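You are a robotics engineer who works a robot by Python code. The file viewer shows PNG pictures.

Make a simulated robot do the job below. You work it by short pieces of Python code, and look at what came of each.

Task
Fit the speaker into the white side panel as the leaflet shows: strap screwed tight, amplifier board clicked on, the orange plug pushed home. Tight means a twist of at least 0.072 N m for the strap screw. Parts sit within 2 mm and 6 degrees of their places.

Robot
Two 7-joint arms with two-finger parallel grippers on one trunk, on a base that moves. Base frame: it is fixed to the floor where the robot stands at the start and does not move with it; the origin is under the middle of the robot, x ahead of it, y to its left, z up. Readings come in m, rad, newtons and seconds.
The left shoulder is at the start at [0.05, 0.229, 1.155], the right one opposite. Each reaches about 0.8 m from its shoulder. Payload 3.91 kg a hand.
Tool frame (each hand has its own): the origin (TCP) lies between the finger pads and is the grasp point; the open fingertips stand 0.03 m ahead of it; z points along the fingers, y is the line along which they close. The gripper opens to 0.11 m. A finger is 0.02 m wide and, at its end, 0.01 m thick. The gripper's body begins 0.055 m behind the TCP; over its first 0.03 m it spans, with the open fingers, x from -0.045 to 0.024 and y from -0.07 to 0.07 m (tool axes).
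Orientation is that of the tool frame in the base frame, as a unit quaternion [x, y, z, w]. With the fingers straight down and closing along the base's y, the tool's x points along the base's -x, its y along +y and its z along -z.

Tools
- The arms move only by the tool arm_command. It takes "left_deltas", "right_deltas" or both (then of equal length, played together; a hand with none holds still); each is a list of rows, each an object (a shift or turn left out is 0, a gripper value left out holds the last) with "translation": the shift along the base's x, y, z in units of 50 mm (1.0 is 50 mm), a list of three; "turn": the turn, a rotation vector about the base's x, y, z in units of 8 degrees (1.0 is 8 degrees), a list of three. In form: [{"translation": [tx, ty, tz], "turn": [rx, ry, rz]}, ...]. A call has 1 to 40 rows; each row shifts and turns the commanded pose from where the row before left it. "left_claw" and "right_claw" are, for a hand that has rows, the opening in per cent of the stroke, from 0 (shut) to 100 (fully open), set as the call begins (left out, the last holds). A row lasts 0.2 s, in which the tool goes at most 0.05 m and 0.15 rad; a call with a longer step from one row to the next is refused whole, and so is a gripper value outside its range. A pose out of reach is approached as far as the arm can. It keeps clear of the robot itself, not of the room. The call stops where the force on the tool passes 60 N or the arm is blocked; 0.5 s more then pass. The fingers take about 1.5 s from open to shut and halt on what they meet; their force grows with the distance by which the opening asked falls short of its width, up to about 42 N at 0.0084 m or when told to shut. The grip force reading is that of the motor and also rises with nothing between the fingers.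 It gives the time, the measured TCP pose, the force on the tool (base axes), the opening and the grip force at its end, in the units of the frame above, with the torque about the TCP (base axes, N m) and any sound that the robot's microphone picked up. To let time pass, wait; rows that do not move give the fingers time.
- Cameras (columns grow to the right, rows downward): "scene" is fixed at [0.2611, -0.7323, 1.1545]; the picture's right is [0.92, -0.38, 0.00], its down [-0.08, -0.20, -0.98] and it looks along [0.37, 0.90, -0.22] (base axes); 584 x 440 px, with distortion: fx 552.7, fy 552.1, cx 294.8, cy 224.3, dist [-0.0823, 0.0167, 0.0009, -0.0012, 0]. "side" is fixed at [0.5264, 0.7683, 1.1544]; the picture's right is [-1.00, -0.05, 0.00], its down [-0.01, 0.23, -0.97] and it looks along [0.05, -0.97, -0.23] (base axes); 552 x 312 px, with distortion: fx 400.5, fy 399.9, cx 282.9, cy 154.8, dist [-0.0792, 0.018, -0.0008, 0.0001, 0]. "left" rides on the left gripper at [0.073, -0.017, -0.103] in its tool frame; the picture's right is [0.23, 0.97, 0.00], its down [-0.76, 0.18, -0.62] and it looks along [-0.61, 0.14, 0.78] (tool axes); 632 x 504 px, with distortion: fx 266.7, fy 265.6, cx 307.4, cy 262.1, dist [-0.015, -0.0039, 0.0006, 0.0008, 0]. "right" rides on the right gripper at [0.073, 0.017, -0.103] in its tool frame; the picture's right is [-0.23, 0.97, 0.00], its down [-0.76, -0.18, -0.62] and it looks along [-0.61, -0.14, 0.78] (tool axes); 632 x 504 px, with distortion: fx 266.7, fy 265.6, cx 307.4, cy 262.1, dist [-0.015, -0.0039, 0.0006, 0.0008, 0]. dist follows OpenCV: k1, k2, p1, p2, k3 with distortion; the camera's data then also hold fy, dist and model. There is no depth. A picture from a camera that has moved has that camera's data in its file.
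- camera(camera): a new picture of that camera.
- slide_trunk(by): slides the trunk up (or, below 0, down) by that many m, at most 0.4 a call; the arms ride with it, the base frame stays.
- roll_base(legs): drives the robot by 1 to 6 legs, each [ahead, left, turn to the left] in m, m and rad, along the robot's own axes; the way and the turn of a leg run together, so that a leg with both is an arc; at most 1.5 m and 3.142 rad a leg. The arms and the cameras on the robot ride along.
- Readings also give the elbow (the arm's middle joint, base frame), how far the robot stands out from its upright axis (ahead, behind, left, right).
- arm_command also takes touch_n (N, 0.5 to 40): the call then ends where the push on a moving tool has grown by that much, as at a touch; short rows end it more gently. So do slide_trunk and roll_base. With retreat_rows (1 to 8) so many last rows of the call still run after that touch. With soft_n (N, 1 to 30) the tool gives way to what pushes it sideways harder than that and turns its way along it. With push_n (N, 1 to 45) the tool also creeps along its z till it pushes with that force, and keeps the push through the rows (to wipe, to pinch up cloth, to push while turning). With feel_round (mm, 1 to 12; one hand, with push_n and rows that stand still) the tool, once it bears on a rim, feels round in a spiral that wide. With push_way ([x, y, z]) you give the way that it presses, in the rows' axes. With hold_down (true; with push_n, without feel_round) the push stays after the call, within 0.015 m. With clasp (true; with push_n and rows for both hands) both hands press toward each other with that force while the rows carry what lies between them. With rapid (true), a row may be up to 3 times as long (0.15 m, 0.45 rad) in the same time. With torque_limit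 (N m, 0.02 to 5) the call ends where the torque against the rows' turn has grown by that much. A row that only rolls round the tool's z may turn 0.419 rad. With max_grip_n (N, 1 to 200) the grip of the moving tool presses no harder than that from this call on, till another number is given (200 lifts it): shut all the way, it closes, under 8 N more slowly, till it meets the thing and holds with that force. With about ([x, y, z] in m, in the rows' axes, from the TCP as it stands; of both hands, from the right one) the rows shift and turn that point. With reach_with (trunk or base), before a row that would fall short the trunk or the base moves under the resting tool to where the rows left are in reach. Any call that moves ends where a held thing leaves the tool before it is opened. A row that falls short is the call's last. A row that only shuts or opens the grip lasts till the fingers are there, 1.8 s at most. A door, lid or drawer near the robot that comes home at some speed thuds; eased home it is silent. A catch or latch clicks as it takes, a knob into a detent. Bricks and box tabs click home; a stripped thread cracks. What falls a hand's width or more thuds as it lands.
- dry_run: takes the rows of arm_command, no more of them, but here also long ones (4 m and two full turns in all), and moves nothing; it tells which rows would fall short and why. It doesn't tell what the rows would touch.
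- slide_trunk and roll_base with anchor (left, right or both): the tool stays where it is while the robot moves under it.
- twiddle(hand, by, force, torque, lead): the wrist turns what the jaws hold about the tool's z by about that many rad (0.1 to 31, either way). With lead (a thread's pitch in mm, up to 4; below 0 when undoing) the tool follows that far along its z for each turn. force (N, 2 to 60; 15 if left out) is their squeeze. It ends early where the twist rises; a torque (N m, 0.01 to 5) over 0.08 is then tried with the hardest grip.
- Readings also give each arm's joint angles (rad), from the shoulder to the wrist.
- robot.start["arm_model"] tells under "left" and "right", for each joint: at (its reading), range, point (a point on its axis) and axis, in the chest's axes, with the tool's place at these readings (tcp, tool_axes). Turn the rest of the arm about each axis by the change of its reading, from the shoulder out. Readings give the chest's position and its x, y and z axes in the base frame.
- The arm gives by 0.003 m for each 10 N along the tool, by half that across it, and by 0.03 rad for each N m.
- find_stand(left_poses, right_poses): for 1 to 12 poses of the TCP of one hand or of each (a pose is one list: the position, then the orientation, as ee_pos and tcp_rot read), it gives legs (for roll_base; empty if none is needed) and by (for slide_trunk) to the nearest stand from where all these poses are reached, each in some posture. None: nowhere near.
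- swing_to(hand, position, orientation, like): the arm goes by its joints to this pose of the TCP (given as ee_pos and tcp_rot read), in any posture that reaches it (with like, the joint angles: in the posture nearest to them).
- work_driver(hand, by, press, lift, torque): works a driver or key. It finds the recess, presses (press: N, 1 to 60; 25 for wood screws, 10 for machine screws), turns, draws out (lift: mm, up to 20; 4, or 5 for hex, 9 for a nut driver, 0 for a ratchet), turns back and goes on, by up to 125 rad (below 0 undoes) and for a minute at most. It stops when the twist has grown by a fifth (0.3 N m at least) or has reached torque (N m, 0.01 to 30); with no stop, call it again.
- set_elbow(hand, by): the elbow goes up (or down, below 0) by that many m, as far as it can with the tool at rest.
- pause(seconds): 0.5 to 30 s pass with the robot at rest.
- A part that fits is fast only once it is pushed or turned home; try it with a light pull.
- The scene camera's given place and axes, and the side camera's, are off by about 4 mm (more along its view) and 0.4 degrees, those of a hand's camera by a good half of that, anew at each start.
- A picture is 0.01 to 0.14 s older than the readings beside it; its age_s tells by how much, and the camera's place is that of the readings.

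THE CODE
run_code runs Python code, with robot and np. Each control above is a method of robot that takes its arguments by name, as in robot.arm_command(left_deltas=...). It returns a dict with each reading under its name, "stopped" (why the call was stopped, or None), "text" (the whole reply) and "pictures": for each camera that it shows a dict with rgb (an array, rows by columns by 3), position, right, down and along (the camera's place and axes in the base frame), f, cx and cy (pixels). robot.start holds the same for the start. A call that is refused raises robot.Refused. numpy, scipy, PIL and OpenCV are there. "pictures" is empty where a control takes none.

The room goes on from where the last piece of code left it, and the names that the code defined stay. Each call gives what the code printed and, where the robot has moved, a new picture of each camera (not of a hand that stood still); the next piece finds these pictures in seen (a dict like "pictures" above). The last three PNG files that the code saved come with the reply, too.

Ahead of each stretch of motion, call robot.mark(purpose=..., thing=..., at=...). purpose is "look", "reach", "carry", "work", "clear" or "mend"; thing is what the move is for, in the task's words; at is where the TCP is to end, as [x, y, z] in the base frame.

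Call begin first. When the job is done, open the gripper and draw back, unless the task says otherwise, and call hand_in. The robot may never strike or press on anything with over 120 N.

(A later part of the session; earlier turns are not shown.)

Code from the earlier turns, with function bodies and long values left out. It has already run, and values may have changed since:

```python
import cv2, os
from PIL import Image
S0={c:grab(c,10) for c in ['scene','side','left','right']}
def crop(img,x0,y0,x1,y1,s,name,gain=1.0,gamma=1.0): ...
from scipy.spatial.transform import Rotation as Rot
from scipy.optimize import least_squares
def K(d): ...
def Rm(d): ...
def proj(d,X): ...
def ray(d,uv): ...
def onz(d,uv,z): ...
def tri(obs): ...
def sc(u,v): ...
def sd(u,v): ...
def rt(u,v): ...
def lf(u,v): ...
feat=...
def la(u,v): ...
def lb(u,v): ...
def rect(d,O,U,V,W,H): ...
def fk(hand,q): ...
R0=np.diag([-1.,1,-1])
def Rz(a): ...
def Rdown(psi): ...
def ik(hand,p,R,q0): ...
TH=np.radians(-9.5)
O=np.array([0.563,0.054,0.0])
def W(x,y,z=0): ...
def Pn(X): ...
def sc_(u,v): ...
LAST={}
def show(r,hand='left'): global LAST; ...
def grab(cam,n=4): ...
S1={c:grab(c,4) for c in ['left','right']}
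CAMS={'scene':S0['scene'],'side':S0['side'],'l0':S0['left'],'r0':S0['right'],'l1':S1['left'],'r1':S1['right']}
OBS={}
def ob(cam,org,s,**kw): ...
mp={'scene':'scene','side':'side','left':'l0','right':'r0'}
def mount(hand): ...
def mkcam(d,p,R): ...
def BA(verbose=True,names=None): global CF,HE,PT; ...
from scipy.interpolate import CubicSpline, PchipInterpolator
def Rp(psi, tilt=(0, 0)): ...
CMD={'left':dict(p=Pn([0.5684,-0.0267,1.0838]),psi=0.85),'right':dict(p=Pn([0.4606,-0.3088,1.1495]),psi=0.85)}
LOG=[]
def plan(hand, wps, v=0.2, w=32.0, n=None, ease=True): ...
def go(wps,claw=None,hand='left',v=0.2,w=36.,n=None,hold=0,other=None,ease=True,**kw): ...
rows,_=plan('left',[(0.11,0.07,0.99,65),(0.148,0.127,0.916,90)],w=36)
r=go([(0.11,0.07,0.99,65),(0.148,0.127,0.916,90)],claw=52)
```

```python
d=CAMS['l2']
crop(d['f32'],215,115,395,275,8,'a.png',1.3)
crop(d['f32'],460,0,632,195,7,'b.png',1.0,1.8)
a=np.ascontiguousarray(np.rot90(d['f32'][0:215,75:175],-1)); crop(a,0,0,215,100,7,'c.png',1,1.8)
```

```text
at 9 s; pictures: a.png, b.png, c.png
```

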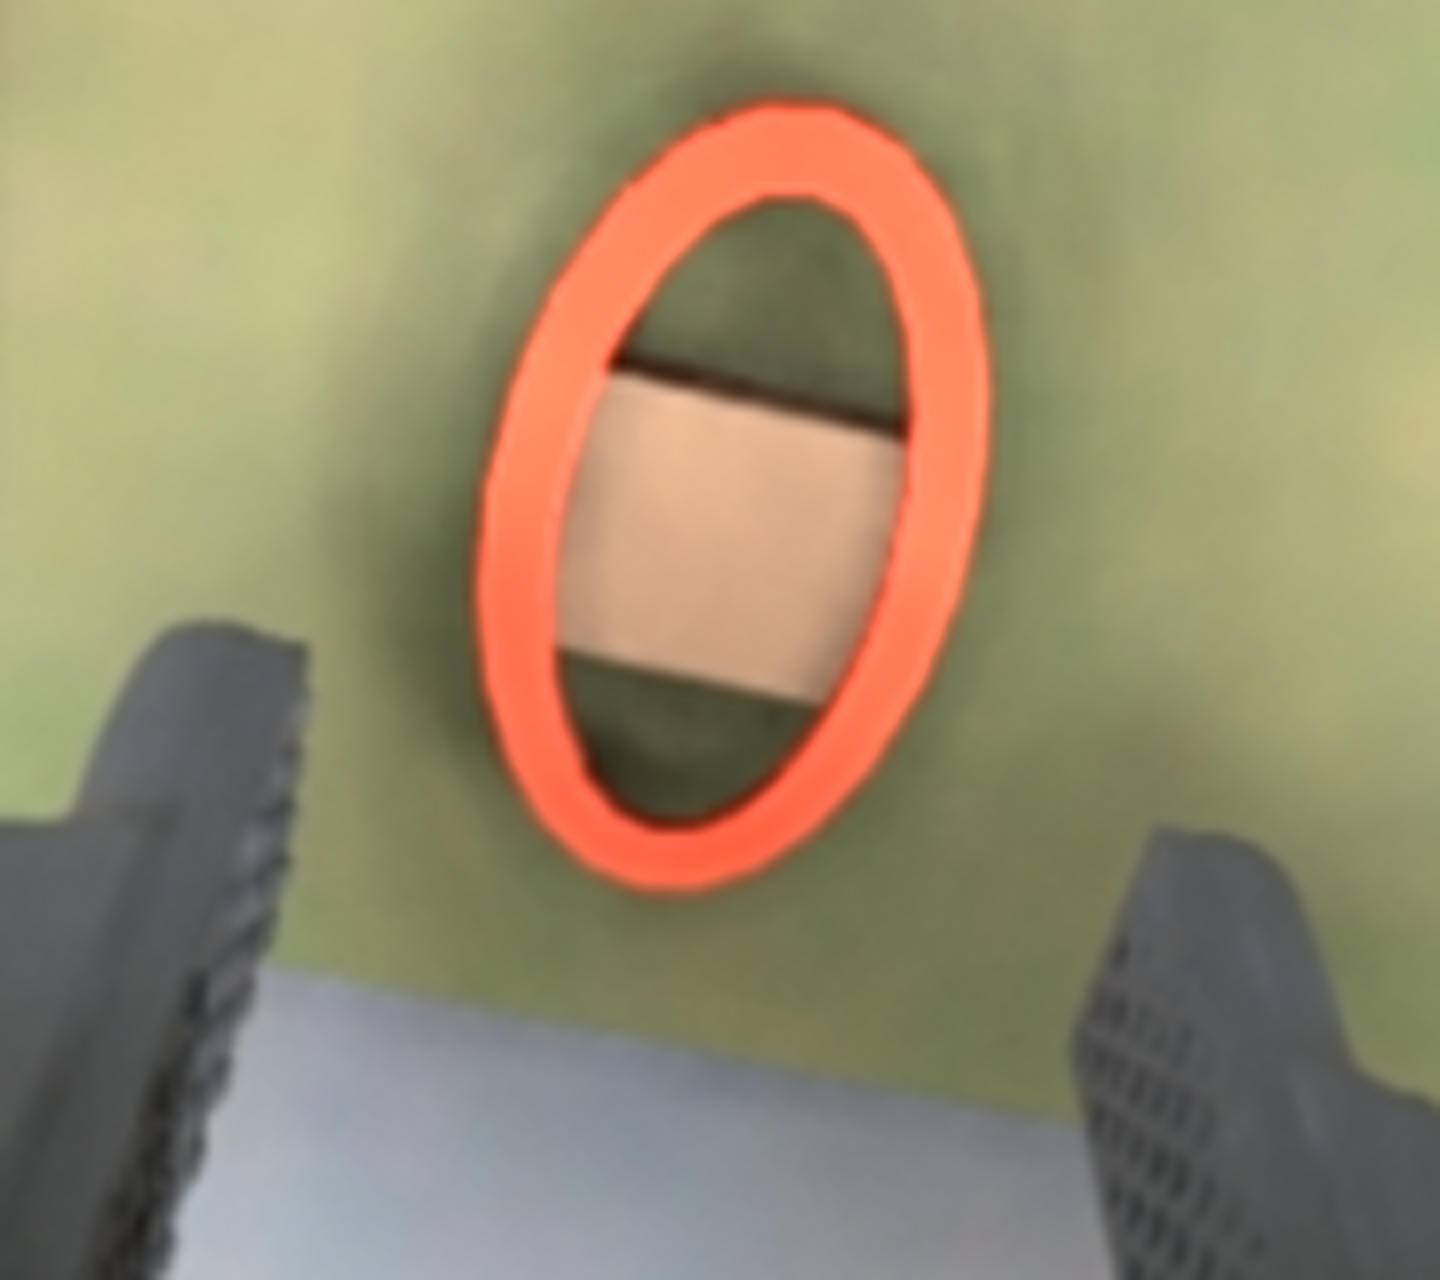

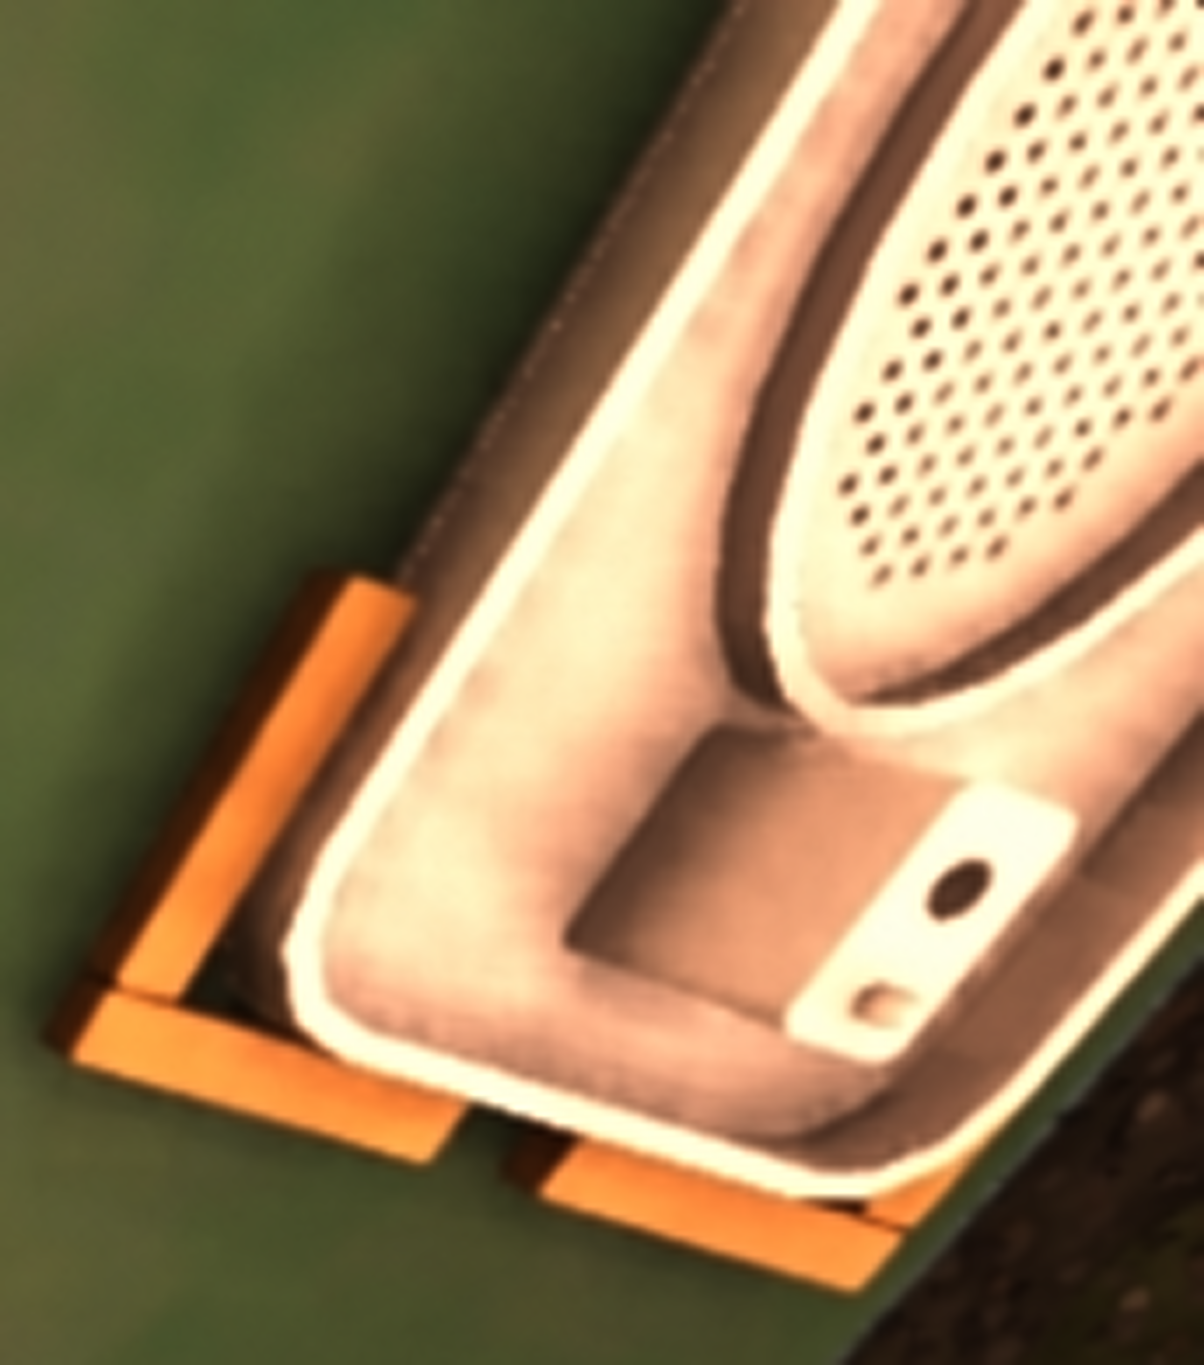

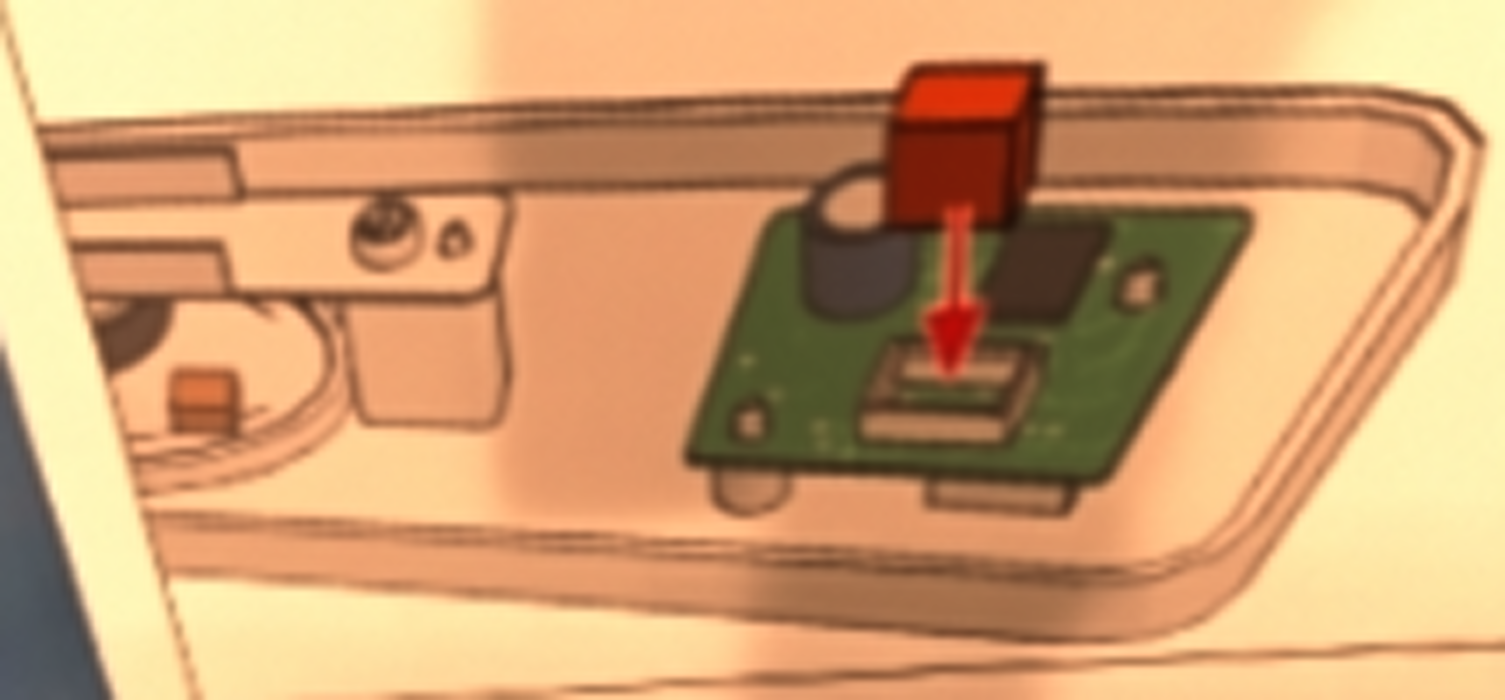

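```python
ob('l2',(460,0),7,nestFL=(72,1057),nestNL=(855,1293),postL=(960,888))
ob('l2',(0,0),2.4,matFL=(497,546),matNL=(1186,682))
BA(names=['nestFL','nestNL','postL','postR','matFL','matNL'])
_a=np.array([-0.6068,0.1413,0.7822]); _r=np.array([0.2268,0.9739,0]); _a/=np.linalg.norm(_a); _r-=_a*(_r@_a); _r/=np.linalg.norm(_r)
MR=np.array([_r,np.cross(_a,_r),_a]); MP=np.array([0.073,-0.017,-0.103])
def toolcam(h=None):
    h=HE[:6] if h is None else h
    return mkcam(S0['left'],MP+h[:3]@MR,Rot.from_rotvec(h[3:]).as_matrix()@MR)
def tool_of(c):   # TCP (base frame) and tool rotation from a fitted camera
    t=toolcam(); R=Rm(c).T@Rm(t); return c['position']-R@t['position'],R
def ypr(R): return Rot.from_matrix(Rz(-TH)@R@R0.T).as_euler('xyz',degrees=True)[[2,0,1]]
def px(org,s,u,v): return np.array([org[0]+(u+.5)/s-.5,org[1]+(v+.5)/s-.5])
w=0.0577
for nm,X,uv in [('Lnear',(0.01,-w/2,0.03),px((215,115),8,308,646)),('Rnear',(0.01,w/2,0.03),px((215,115),8,1153,826)),('Rfar',(-0.01,w/2,0.03),px((215,115),8,1070,1050))]:
    print(nm,uv,proj(toolcam(np.zeros(6)),X),proj(toolcam(),X), onz(toolcam(np.zeros(6)),uv,0.03), onz(toolcam(),uv,0.03))
p,R=tool_of(CF['l2']); print(Pn(p),ypr(R))
from scipy.ndimage import map_coordinates
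def edgefit(views,model,x0,chan,iters=5,search=3.0,verbose=True,prior=None):
    # views: list of (fitted cam, image); model(x,i)-> list of (points Nx3 panel frame, tangents Nx3, sign, mask)
    x=np.array(x0,float)
    for it in range(iters):
        tg=[]
        for i,(c,img) in enumerate(views):
            g=chan(img) if not isinstance(chan,list) else chan[i](img)
            for j,(Pp,T,sg) in enumerate(model(x,i)):
                Xw=O+Pp@Rz(TH).T; uv=proj(c,Xw); t=proj(c,Xw+1e-4*T@Rz(TH).T)-uv; t/=np.linalg.norm(t,axis=1,keepdims=True)
                nrm=np.c_[-t[:,1],t[:,0]]
                ss=np.arange(-search,search+.01,0.1)
                q=uv[:,None,:]+nrm[:,None,:]*ss[None,:,None]
                prof=sum(map_coordinates(g,[q[...,1]+o*t[:,1:2],q[...,0]+o*t[:,0:1]],order=3,mode='nearest') for o in(-.6,0,.6))/3
                gr=np.gradient(prof,axis=1); gr=np.abs(gr) if sg==0 else gr*sg
                k=gr.argmax(1); ok=(k>0)&(k<len(ss)-1)&(gr.max(1)>0.35)&(uv[:,0]>2)&(uv[:,1]>2)&(uv[:,0]<g.shape[1]-3)&(uv[:,1]<g.shape[0]-3)
                tg.append((i,j,ok,uv+nrm*ss[k][:,None],nrm))
        def f(x):
            res=[];ms={i:model(x,i) for i in range(len(views))}
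            for i,j,ok,q,nrm in tg:
                uv=proj(views[i][0],O+ms[i][j][0]@Rz(TH).T); res.append(((uv-q)*nrm).sum(1)[ok])
            if prior is not None: res.append(prior(x))
            return np.concatenate(res)
        s=least_squares(f,x,loss='cauchy',f_scale=0.3,x_scale=1e-3); x=s.x
        search=max(1.5,search*0.7)
    if verbose: print('fit',x*1e3,'n',len(s.fun),'mad',np.median(np.abs(s.fun)).round(3))
    return x
def ell(cx,cy,z,a,b,yaw=0,t0=0,t1=360,n=72):
    t=np.radians(np.linspace(t0,t1,n,endpoint=False)); R=Rz(yaw)
    return np.c_[a*np.cos(t),b*np.sin(t),0*t]@R.T+[cx,cy,z], np.c_[-a*np.sin(t),b*np.cos(t),0*t]@R.T
def overlay(c,img,curves,box,s,name,gain=1,gamma=1,pts=()):
    x0,y0,x1,y1=box; a=cv2.resize(img[y0:y1,x0:x1].astype(np.float32),None,fx=s,fy=s,interpolation=cv2.INTER_CUBIC)
    a=np.ascontiguousarray((255*np.clip(a*gain/255,0,1)**gamma).astype(np.uint8))
    for cu in curves:
        Pp=cu[0] if isinstance(cu,tuple) else np.atleast_2d(cu)
        for u,v in (proj(c,O+Pp@Rz(TH).T)-[x0,y0]+.5)*s-.5:
            if abs(u)<5000 and abs(v)<5000: cv2.circle(a,(int(round(u)),int(round(v))),2,(0,60,255),-1)
    Image.fromarray(a).save(name)
red=lambda im: im[...,0]
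def gm(x,i): return [ell(x[0],x[1],x[2],x[3],x[4],x[7])+(1,), ell(x[0],x[1],x[2],x[5],x[6],x[7])+(-1,)]
views=[(CF[k],CAMS[k]['f32']) for k in('l2','side','scene')]
for sg in (1,-1):
    gm=lambda x,i:[ell(x[0],x[1],x[2],x[3],x[4],x[7])+(sg,), ell(x[0],x[1],x[2],x[5],x[6],x[7])+(-sg,)]
    xg=edgefit(views,gm,[0.147,0.125,0.8365,0.021,0.036,0.015,0.029,0],red,iters=6)
    if sg==-1: xg2=xg
    else: xg1=xg
overlay(CF['l2'],CAMS['l2']['f32'],gm(xg2,0),(260,115,360,240),8,'a.png')
overlay(CF['side'],CAMS['side']['f32'],gm(xg2,0),(160,235,210,275),16,'b.png')
```

```text
HE left [ 1.8749  0.8194 -0.9861 -0.231  -4.3071 -1.5447] +- [1.0611 1.2358 1.2632 2.6913 2.3762 2.1012]
scene [ 1.0258 -0.5836 -3.4134 -1.9659  1.0691  2.3245]
side [ 3.1281  3.7841  0.4234 -3.9374 -5.074  -5.4755]
l0 [ 0.0393 -0.4871 -0.0925 -0.4061  0.9078 -0.1234]
r0 [-0.0881  0.09   -0.0236 -0.0703 -0.167  -0.0538]
l1 [ 0.0741  0.4043  0.6151  0.5297 -1.0768 -0.1144]
r1 [ 0.1337 -0.0524 -0.0439  0.2292  0.3389 -0.1294]
l2 [-0.2844 -0.0529 -0.3288 -0.1519 -0.392   0.0244]
postL [-0.0001  0.0465  0.8566] scene(0.6,0.8) side(1.1,-0.9) l0(0.1,-0.2) l1(-0.1,0.2) l2(0.0,0.1)
postR [-0.0002 -0.0479  0.8566] scene(-0.1,-0.1) side(-0.2,-0.2) r0(-0.2,-0.3) l1(0.0,0.1) r1(-0.0,-0.2)
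matNL [-0.0585  0.1879  0.8248] scene(0.0,-0.1) side(-0.4,0.4) l2(0.1,0.0)
matFL [0.2194 0.1861 0.8271] scene(-0.2,-0.3) side(-0.2,0.0) l2(0.0,-0.1)
nestNL [-0.0477  0.08    0.8324] scene(-0.4,0.0) side(-0.1,0.1) r0(-0.0,0.0) l0(-0.1,0.5) l1(0.1,-0.2) l2(-0.1,-0.1)
nestFL [0.0471 0.0795 0.8328] side(0.0,0.1) l0(-0.3,-0.1) l1(0.2,0.1) l2(-0.0,0.0)
Lnear [253.0625 195.3125] [[258.5309 192.4221]] [[254.0601 191.4729]] [ 0.0077 -0.0315  0.03  ] [ 0.0077 -0.0291  0.03  ]
Rnear [358.6875 217.8125] [[361.8117 214.4206]] [[356.8527 213.3049]] [0.0076 0.0279 0.03  ] [0.0075 0.0308 0.03  ]
Rfar [348.3125 245.8125] [[350.2178 243.1267]] [[345.6643 241.9112]] [-0.0122  0.0284  0.03  ] [-0.0124  0.0314  0.03  ]
[0.1493 0.1279 0.9139] [90.2667 -0.3901 -0.2165]
fit [144.6956 123.8194 837.6622  19.3202  31.5916  16.71    36.6346 -63.5743] n 263 mad 0.292
fit [149.2298 125.1578 837.6658  20.9416  35.6921  14.7167  29.3781  -1.1335] n 432 mad 0.15
at 9 s; pictures: a.png, b.png
```

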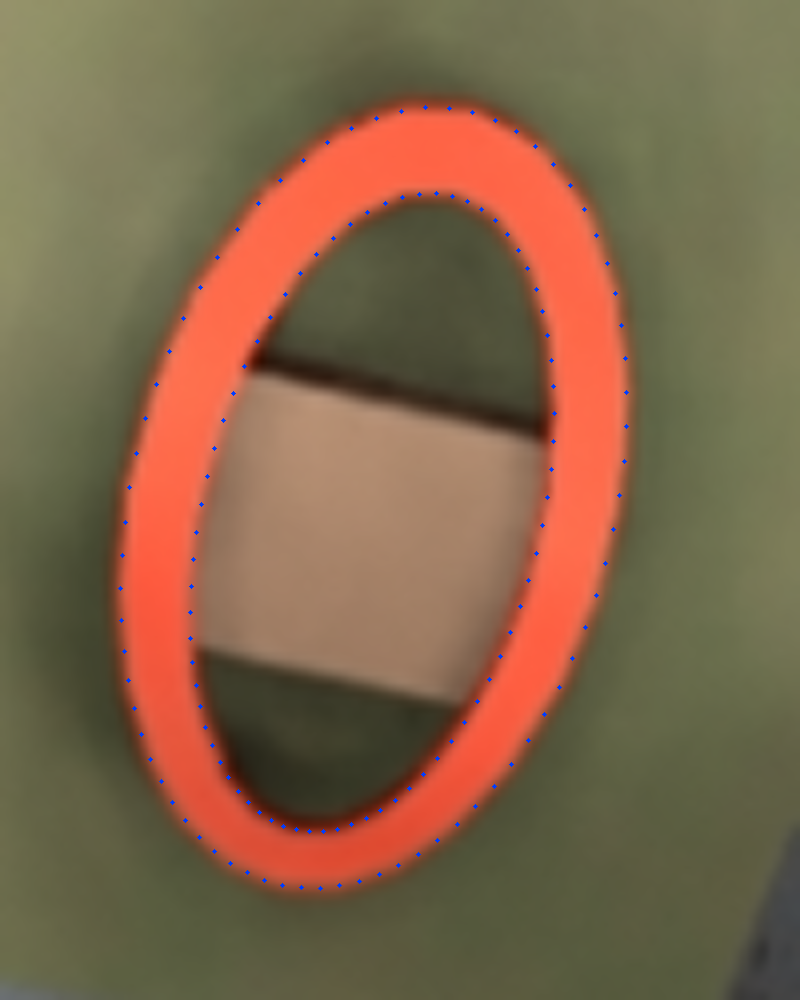

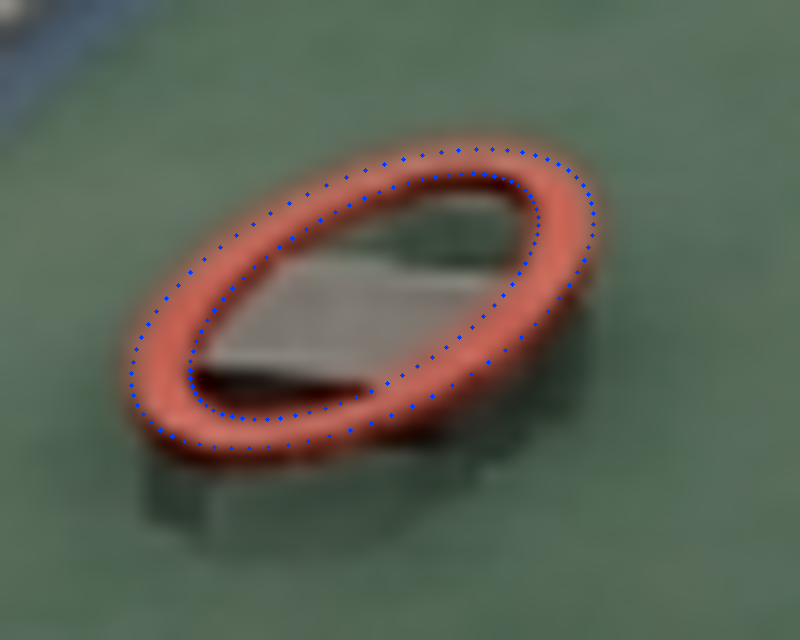

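```python
def fingers(p,R,w):
    out=[]
    for s in(-1,1):
        for x in(-.01,.01):
            for y in (w/2,w/2+.01):
                z=np.linspace(0.0,0.03,7); out.append(np.c_[0*z+x,0*z+s*y,z])
    return Pn(p+np.vstack(out)@R.T)
F2={c:grab(c,4) for c in('scene','side')}
p,R=tool_of(CF['l2'])
overlay(CF['side'],F2['side']['f32'],[fingers(p,R,0.0577)],(148,195,212,245),20,'a.png',1.8)
overlay(CF['scene'],F2['scene']['f32'],[fingers(p,R,0.0577)],(315,210,378,258),20,'b.png',2.0)
overlay(CF['l2'],CAMS['l2']['f32'],[fingers(p,R,0.0577)],(200,180,410,320),7,'c.png',2.0)
```

```text
at 9 s; pictures: a.png, b.png, c.png
```

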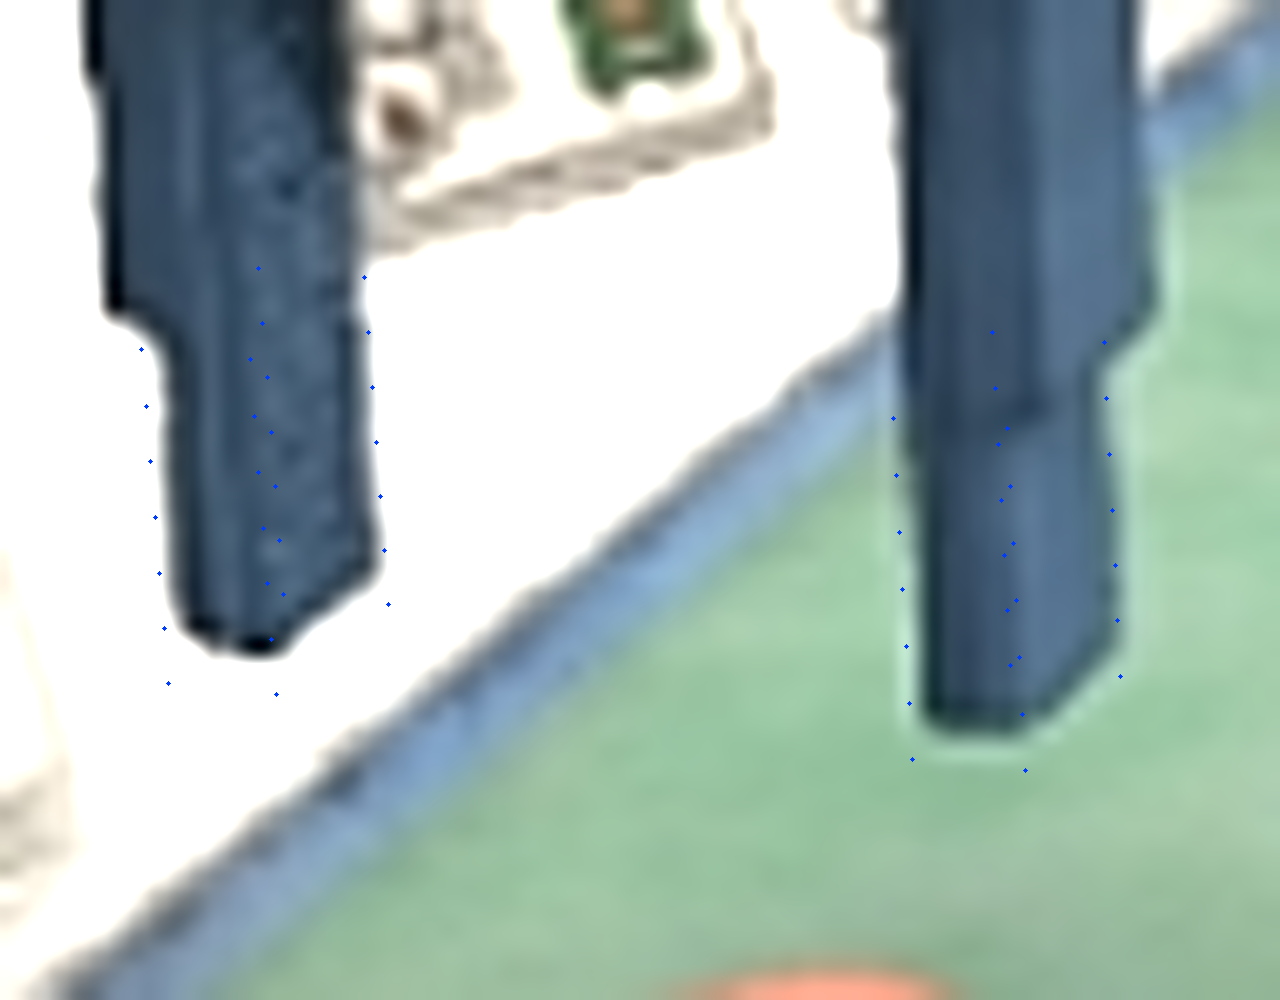

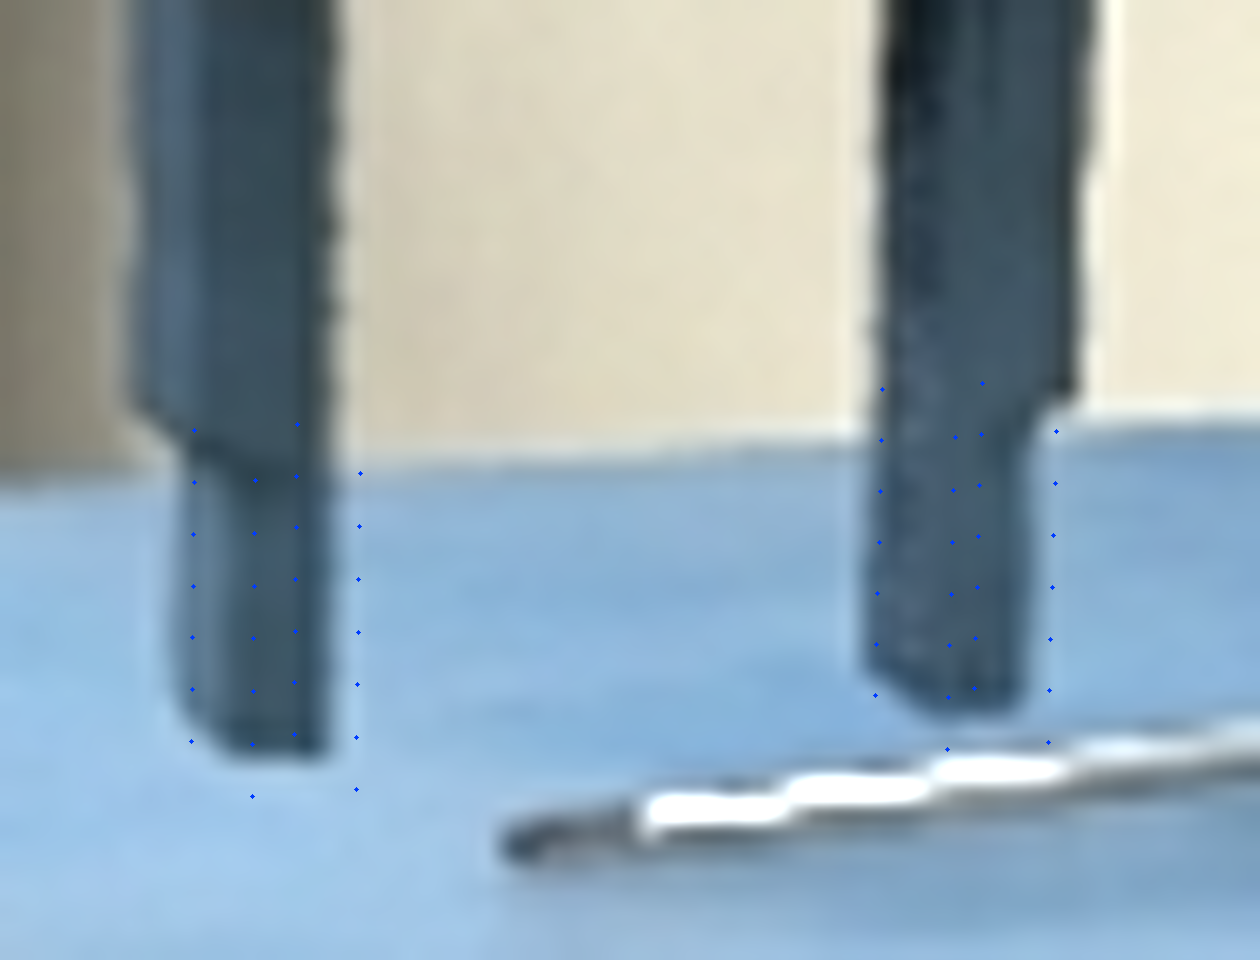

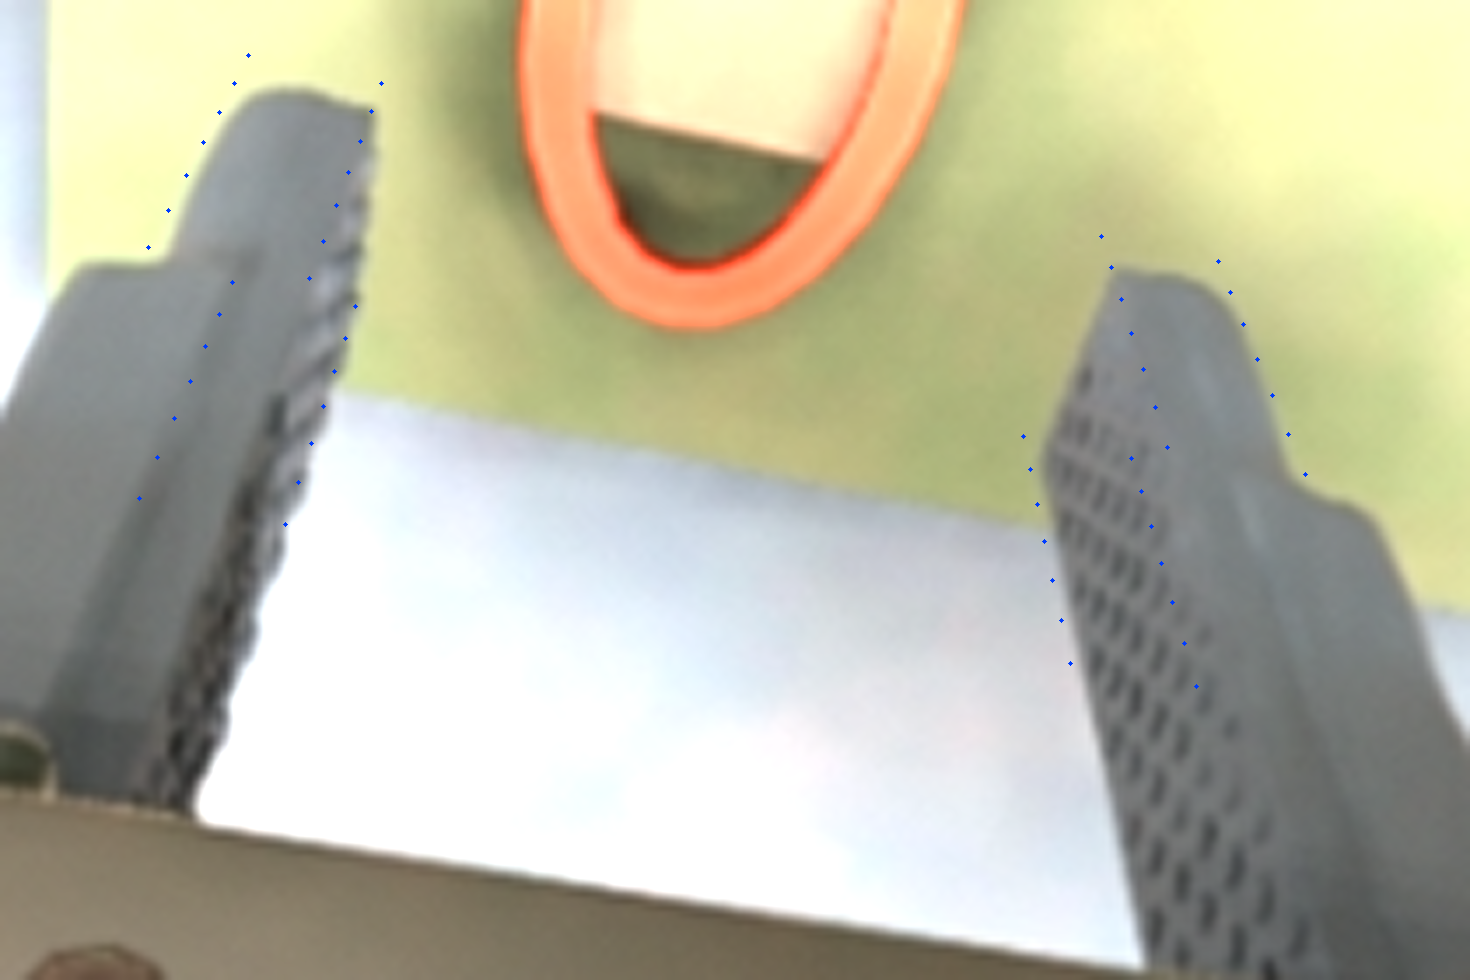

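```python
FOBS=[]  # (pose name, camera name, sx, sy, opening, uv)
def fob(pose,cam,org,s,w,lst):
    for sx,sy,u,v in lst: FOBS.append((pose,cam,sx,sy,w,px(org,s,u,v)))
fob('l2','l2',(215,115),8,0.0577,[(1,-1,308,646),(1,1,1153,826),(-1,1,1070,1050)])
fob('l2','side',(148,195),20,0.0577,[(-1,-1,272,657),(1,-1,382,570),(-1,1,922,730)])
fob('l2','scene',(315,210),20,0.0577,[(1,1,331,759),(-1,-1,866,667),(1,-1,935,719)])
fob('l1','l1',(125,30),6,0.1101,[(1,-1,466,937)])
def given_tool(d):
    R=Rm(d).T@MR; return d['position']-R@MP,R
def BA(verbose=True,names=None):
    global CF,PT,HE,TP,FG,_xs
    cams=list(CAMS); pts=[k for k in OBS if len(OBS[k])>=2]
    X0=np.array([tri([(CF.get(c,CAMS[c]),np.array(uv)) for c,uv in OBS[k].items()])[0] for k in pts])
    nc=len(cams); Rs={c:Rm(CAMS[c]) for c in cams}; G={c:given_tool(CAMS[c]) for c in cams if c[0]=='l'}
    B=15
    def build(x):
        out={};T={}; tp=MP+x[:3]@MR; tR=Rot.from_rotvec(x[3:6]).as_matrix()@MR
        dR=Rot.from_rotvec(x[B:B+6*nc].reshape(-1,6)[:,3:]).as_matrix()
        for i,c in enumerate(cams):
            e=x[B+6*i:B+6+6*i]; d=CAMS[c]; R=Rs[c]; p=d['position']
            if c[0]=='l':
                pt=G[c][0]+e[:3]; Rt=dR[i]@G[c][1]; T[c]=(pt,Rt); out[c]=mkcam(d,pt+Rt@tp,tR@Rt.T); continue
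            if c[0]=='r':
                h=x[6:12]; p=p+h[:3]@R; R=Rot.from_rotvec(h[3:]).as_matrix()@R
            out[c]=mkcam(d,p+e[:3],dR[i]@R)
        return out,T
    idx={c:[j for j,k in enumerate(pts) if c in OBS[k]] for c in cams}
    uvs={c:np.array([OBS[pts[j]][c] for j in idx[c]]) for c in cams}
    def fres(x,C,T):
        return [proj(C[cam],T[po][0]+T[po][1]@np.array([sx*(.01+x[12]),sy*(w/2+x[13]),.03+x[14]]))[0]-uv for po,cam,sx,sy,w,uv in FOBS]
    def f(x):
        C,T=build(x); X=x[B+6*nc:].reshape(-1,3); res=[x[0:3]/.002,x[3:6]/.004,x[6:9]/.002,x[9:12]/.004,x[12:15]/.001]
        for i,c in enumerate(cams):
            e=x[B+6*i:B+6+6*i]
            res+= [e[:3]/.0008,e[3:]/.0015] if c[0] in 'lr' else [e[:3]/.004,e[3:]/.007]
            if c[0]=='l': res.append((T[c][0]-CAMS[c]['tcp'])/.0008)
            if idx[c]: res.append(((proj(C[c],X[idx[c]])-uvs[c])/(0.3 if c[0]=='l' else 0.45)).ravel())
        res.append(np.ravel(fres(x,C,T))/0.45)
        return np.concatenate(res)
    s=least_squares(f,np.r_[np.zeros(B+6*nc),X0.ravel()],loss='soft_l1',f_scale=2.0,x_scale=1e-3,ftol=1e-5,max_nfev=25)
    CF,TP=build(s.x); X=s.x[B+6*nc:].reshape(-1,3); PT=dict(zip(pts,X)); HE=s.x[:12]; FG=s.x[12:15]
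    cov=np.sqrt(np.diag(np.linalg.inv(s.jac.T@s.jac)))
    print('HE left',HE[:6]*1e3,'+-',cov[:6]*1e3,'finger',FG*1e3,cov[12:15]*1e3)
    if verbose:
        print('finger res',np.round(fres(s.x,CF,TP),1).tolist())
        for c in TP: print(c,Pn(TP[c][0]),ypr(TP[c][1]),'-read',(Pn(TP[c][0])-Pn(CAMS[c]['tcp']))*1e3,'-cam',(Pn(TP[c][0])-Pn(G[c][0]))*1e3)
        for j,k in enumerate(pts):
            if names and k not in names: continue
            print(k,Pn(X[j]),' '.join('%s(%.1f,%.1f)'%(c,*(proj(CF[c],X[j])[0]-uv)) for c,uv in OBS[k].items()))
BA()
views=[(CF[k],CAMS[k]['f32']) for k in('l2','side','scene')]
xg=edgefit(views,gm,xg2,red,iters=4)
```

```text
HE left [ 1.6633 -1.3088 -0.2745  0.4276 -2.7482 -1.3576] +- [0.3556 0.6657 0.8313 2.3334 1.8874 1.7901] finger [-0.2933  0.6342 -0.707 ] [0.1832 0.1946 0.9141]
finger res [[0.1, 0.4], [0.3, 0.2], [-0.4, -0.2], [0.1, 0.2], [0.0, 0.2], [0.1, -0.1], [0.2, -0.1], [0.1, -0.1], [0.2, -0.1], [-0.0, -0.6]]
l0 [-0.1897  0.0699  1.0839] [ 9.5984 -0.0624 -0.0621] -read [ 0.4019 -0.2085  0.2859] -cam [ 0.1593 -0.3403 -0.0723]
l1 [ 0.0187 -0.0784  1.0838] [ 1.0138 -0.0154 -0.1109] -read [-0.2703 -0.3772 -0.2961] -cam [0.245  0.859  1.2845]
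l2 [0.1481 0.1279 0.9148] [90.255  -0.4032 -0.2261] -read [ 0.6036  0.1676 -1.4921] -cam [-1.6074 -0.1742  0.533 ]
mag [ 0.0652 -0.2126  0.8487] scene(-0.3,0.2) side(0.3,0.1) r0(0.1,-0.2) l0(0.3,0.5) l1(-0.4,-0.1) r1(-0.0,0.1)
cap [ 0.0187 -0.231   0.8465] scene(-0.1,0.3) side(-0.1,0.3) r0(-0.1,-0.1) l0(-0.4,0.2) l1(0.2,0.0) r1(0.2,-0.3)
sock [-0.0025 -0.2468  0.8397] scene(0.1,0.3) side(0.2,0.4) r0(-0.2,-0.3) l0(-0.1,0.2) l1(-0.0,-0.2) r1(0.7,0.6)
plug [ 0.0729 -0.0922  0.8416] scene(0.1,-0.2) side(-0.0,0.3) r0(0.3,0.7) l1(0.1,-0.5) r1(-0.3,0.7)
scr1 [ 0.1136 -0.2462  0.8372] scene(0.1,-0.3) side(-0.0,-0.3) r0(-0.2,0.1) l0(0.1,-0.5) l1(0.0,0.1) r1(-0.1,0.0)
scr2 [ 0.1134 -0.2122  0.8371] scene(-0.0,-0.1) side(-0.0,-0.2) r0(0.1,0.2) l0(0.1,-0.3) l1(-0.0,0.1)
postL [-0.0007  0.0457  0.8554] scene(0.5,0.9) side(1.2,-0.9) l0(0.1,-0.1) l1(-0.1,0.2) l2(0.0,0.1)
postR [-0.0008 -0.0486  0.8554] scene(-0.2,-0.1) side(-0.2,-0.2) r0(-0.2,-0.3) l1(-0.0,0.2) r1(-0.0,-0.3)
holder [ 0.1485 -0.0992  0.8303] scene(-0.0,0.2) side(0.2,-0.0) r0(0.1,-0.1) l1(-0.1,0.1) r1(0.2,-0.1)
matNR [-0.061  -0.3121  0.8225] scene(-0.1,0.1) side(-0.0,-0.1) r0(0.1,0.1)
matNL [-0.0589  0.1872  0.8236] scene(-0.1,-0.0) side(-0.5,0.3) l2(0.1,0.0)
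matFL [0.2191 0.1855 0.8256] scene(-0.3,-0.2) side(-0.4,-0.0) l2(0.0,-0.1)
nestNR [-0.0483 -0.1657  0.8314] scene(-0.1,-0.4) side(-0.3,-0.4) r0(0.4,0.1) l0(0.3,-0.7) l1(-0.2,0.2) r1(-0.1,-0.1)
nestFR [ 0.0456 -0.1659  0.8322] scene(0.2,-0.1) r0(-0.0,-0.3) l1(-0.0,0.0) r1(-0.0,-0.1)
nestNL [-0.0483  0.0792  0.8311] scene(-0.4,0.1) side(-0.1,0.1) r0(-0.1,0.0) l0(-0.1,0.6) l1(0.1,-0.2) l2(-0.1,-0.1)
nestFL [0.0465 0.0786 0.8316] side(0.1,-0.0) l0(-0.3,-0.1) l1(0.2,0.0) l2(-0.1,0.0)
bh1 [-0.0076 -0.2245  0.8345] l1(0.2,0.1) r1(-0.0,-0.3) scene(0.1,0.1) l0(-0.3,-0.0)
bh2 [ 0.0179 -0.2609  0.8345] l1(-0.1,-0.1) r1(-0.2,0.1) scene(0.2,-0.3) l0(0.2,-0.1)
shL [ 0.1781 -0.182   0.8349] l1(0.0,-0.1) scene(0.1,-0.1)
shR [ 0.1781 -0.2764  0.8339] r1(-0.3,-0.0) scene(-0.3,0.2) l0(-0.0,0.3)
fit [148.6875 124.3967 836.1933  21.0034  35.8112  14.7531  29.4639  -2.2338] n 432 mad 0.105
at 9 s; pictures: none, as the robot has not moved
```

```python
robot.mark(purpose='reach',thing='red gasket ring',at=W(0.1486,0.1237,0.8642).tolist())
r=go([(0.1486,0.1237,0.8642,89.7)],v=0.1,claw=46)
CAMS['l3']=grab('left',3); F3={c:grab(c,3) for c in('scene','side')}
crop(CAMS['l3']['f32'],215,130,405,300,7,'a.png',1.3)
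crop(F3['side']['f32'],152,220,216,275,20,'b.png',1.6)
crop(CAMS['l3']['f32'],500,0,632,235,6,'c.png',1.0,1.5)
```

```text
t 10.9 stop None | P [0.1501 0.1246 0.8657] ypr [89.68 -0.14 -0.34] F [-0.4, -0.5, 1.1] T [-0.01, 0.03, -0.01] w 0.0501 gf 0.1
    left joints allow a turn about the tool's z of: [1.745, -4.189] / stops so far: 1
   cmd [ 0.1486  0.1237  0.8642 89.7   ] read-cmd mm [1.5 0.9 1.5]
at 11 s; pictures: scene, left, side, a.png, b.png, c.png
```

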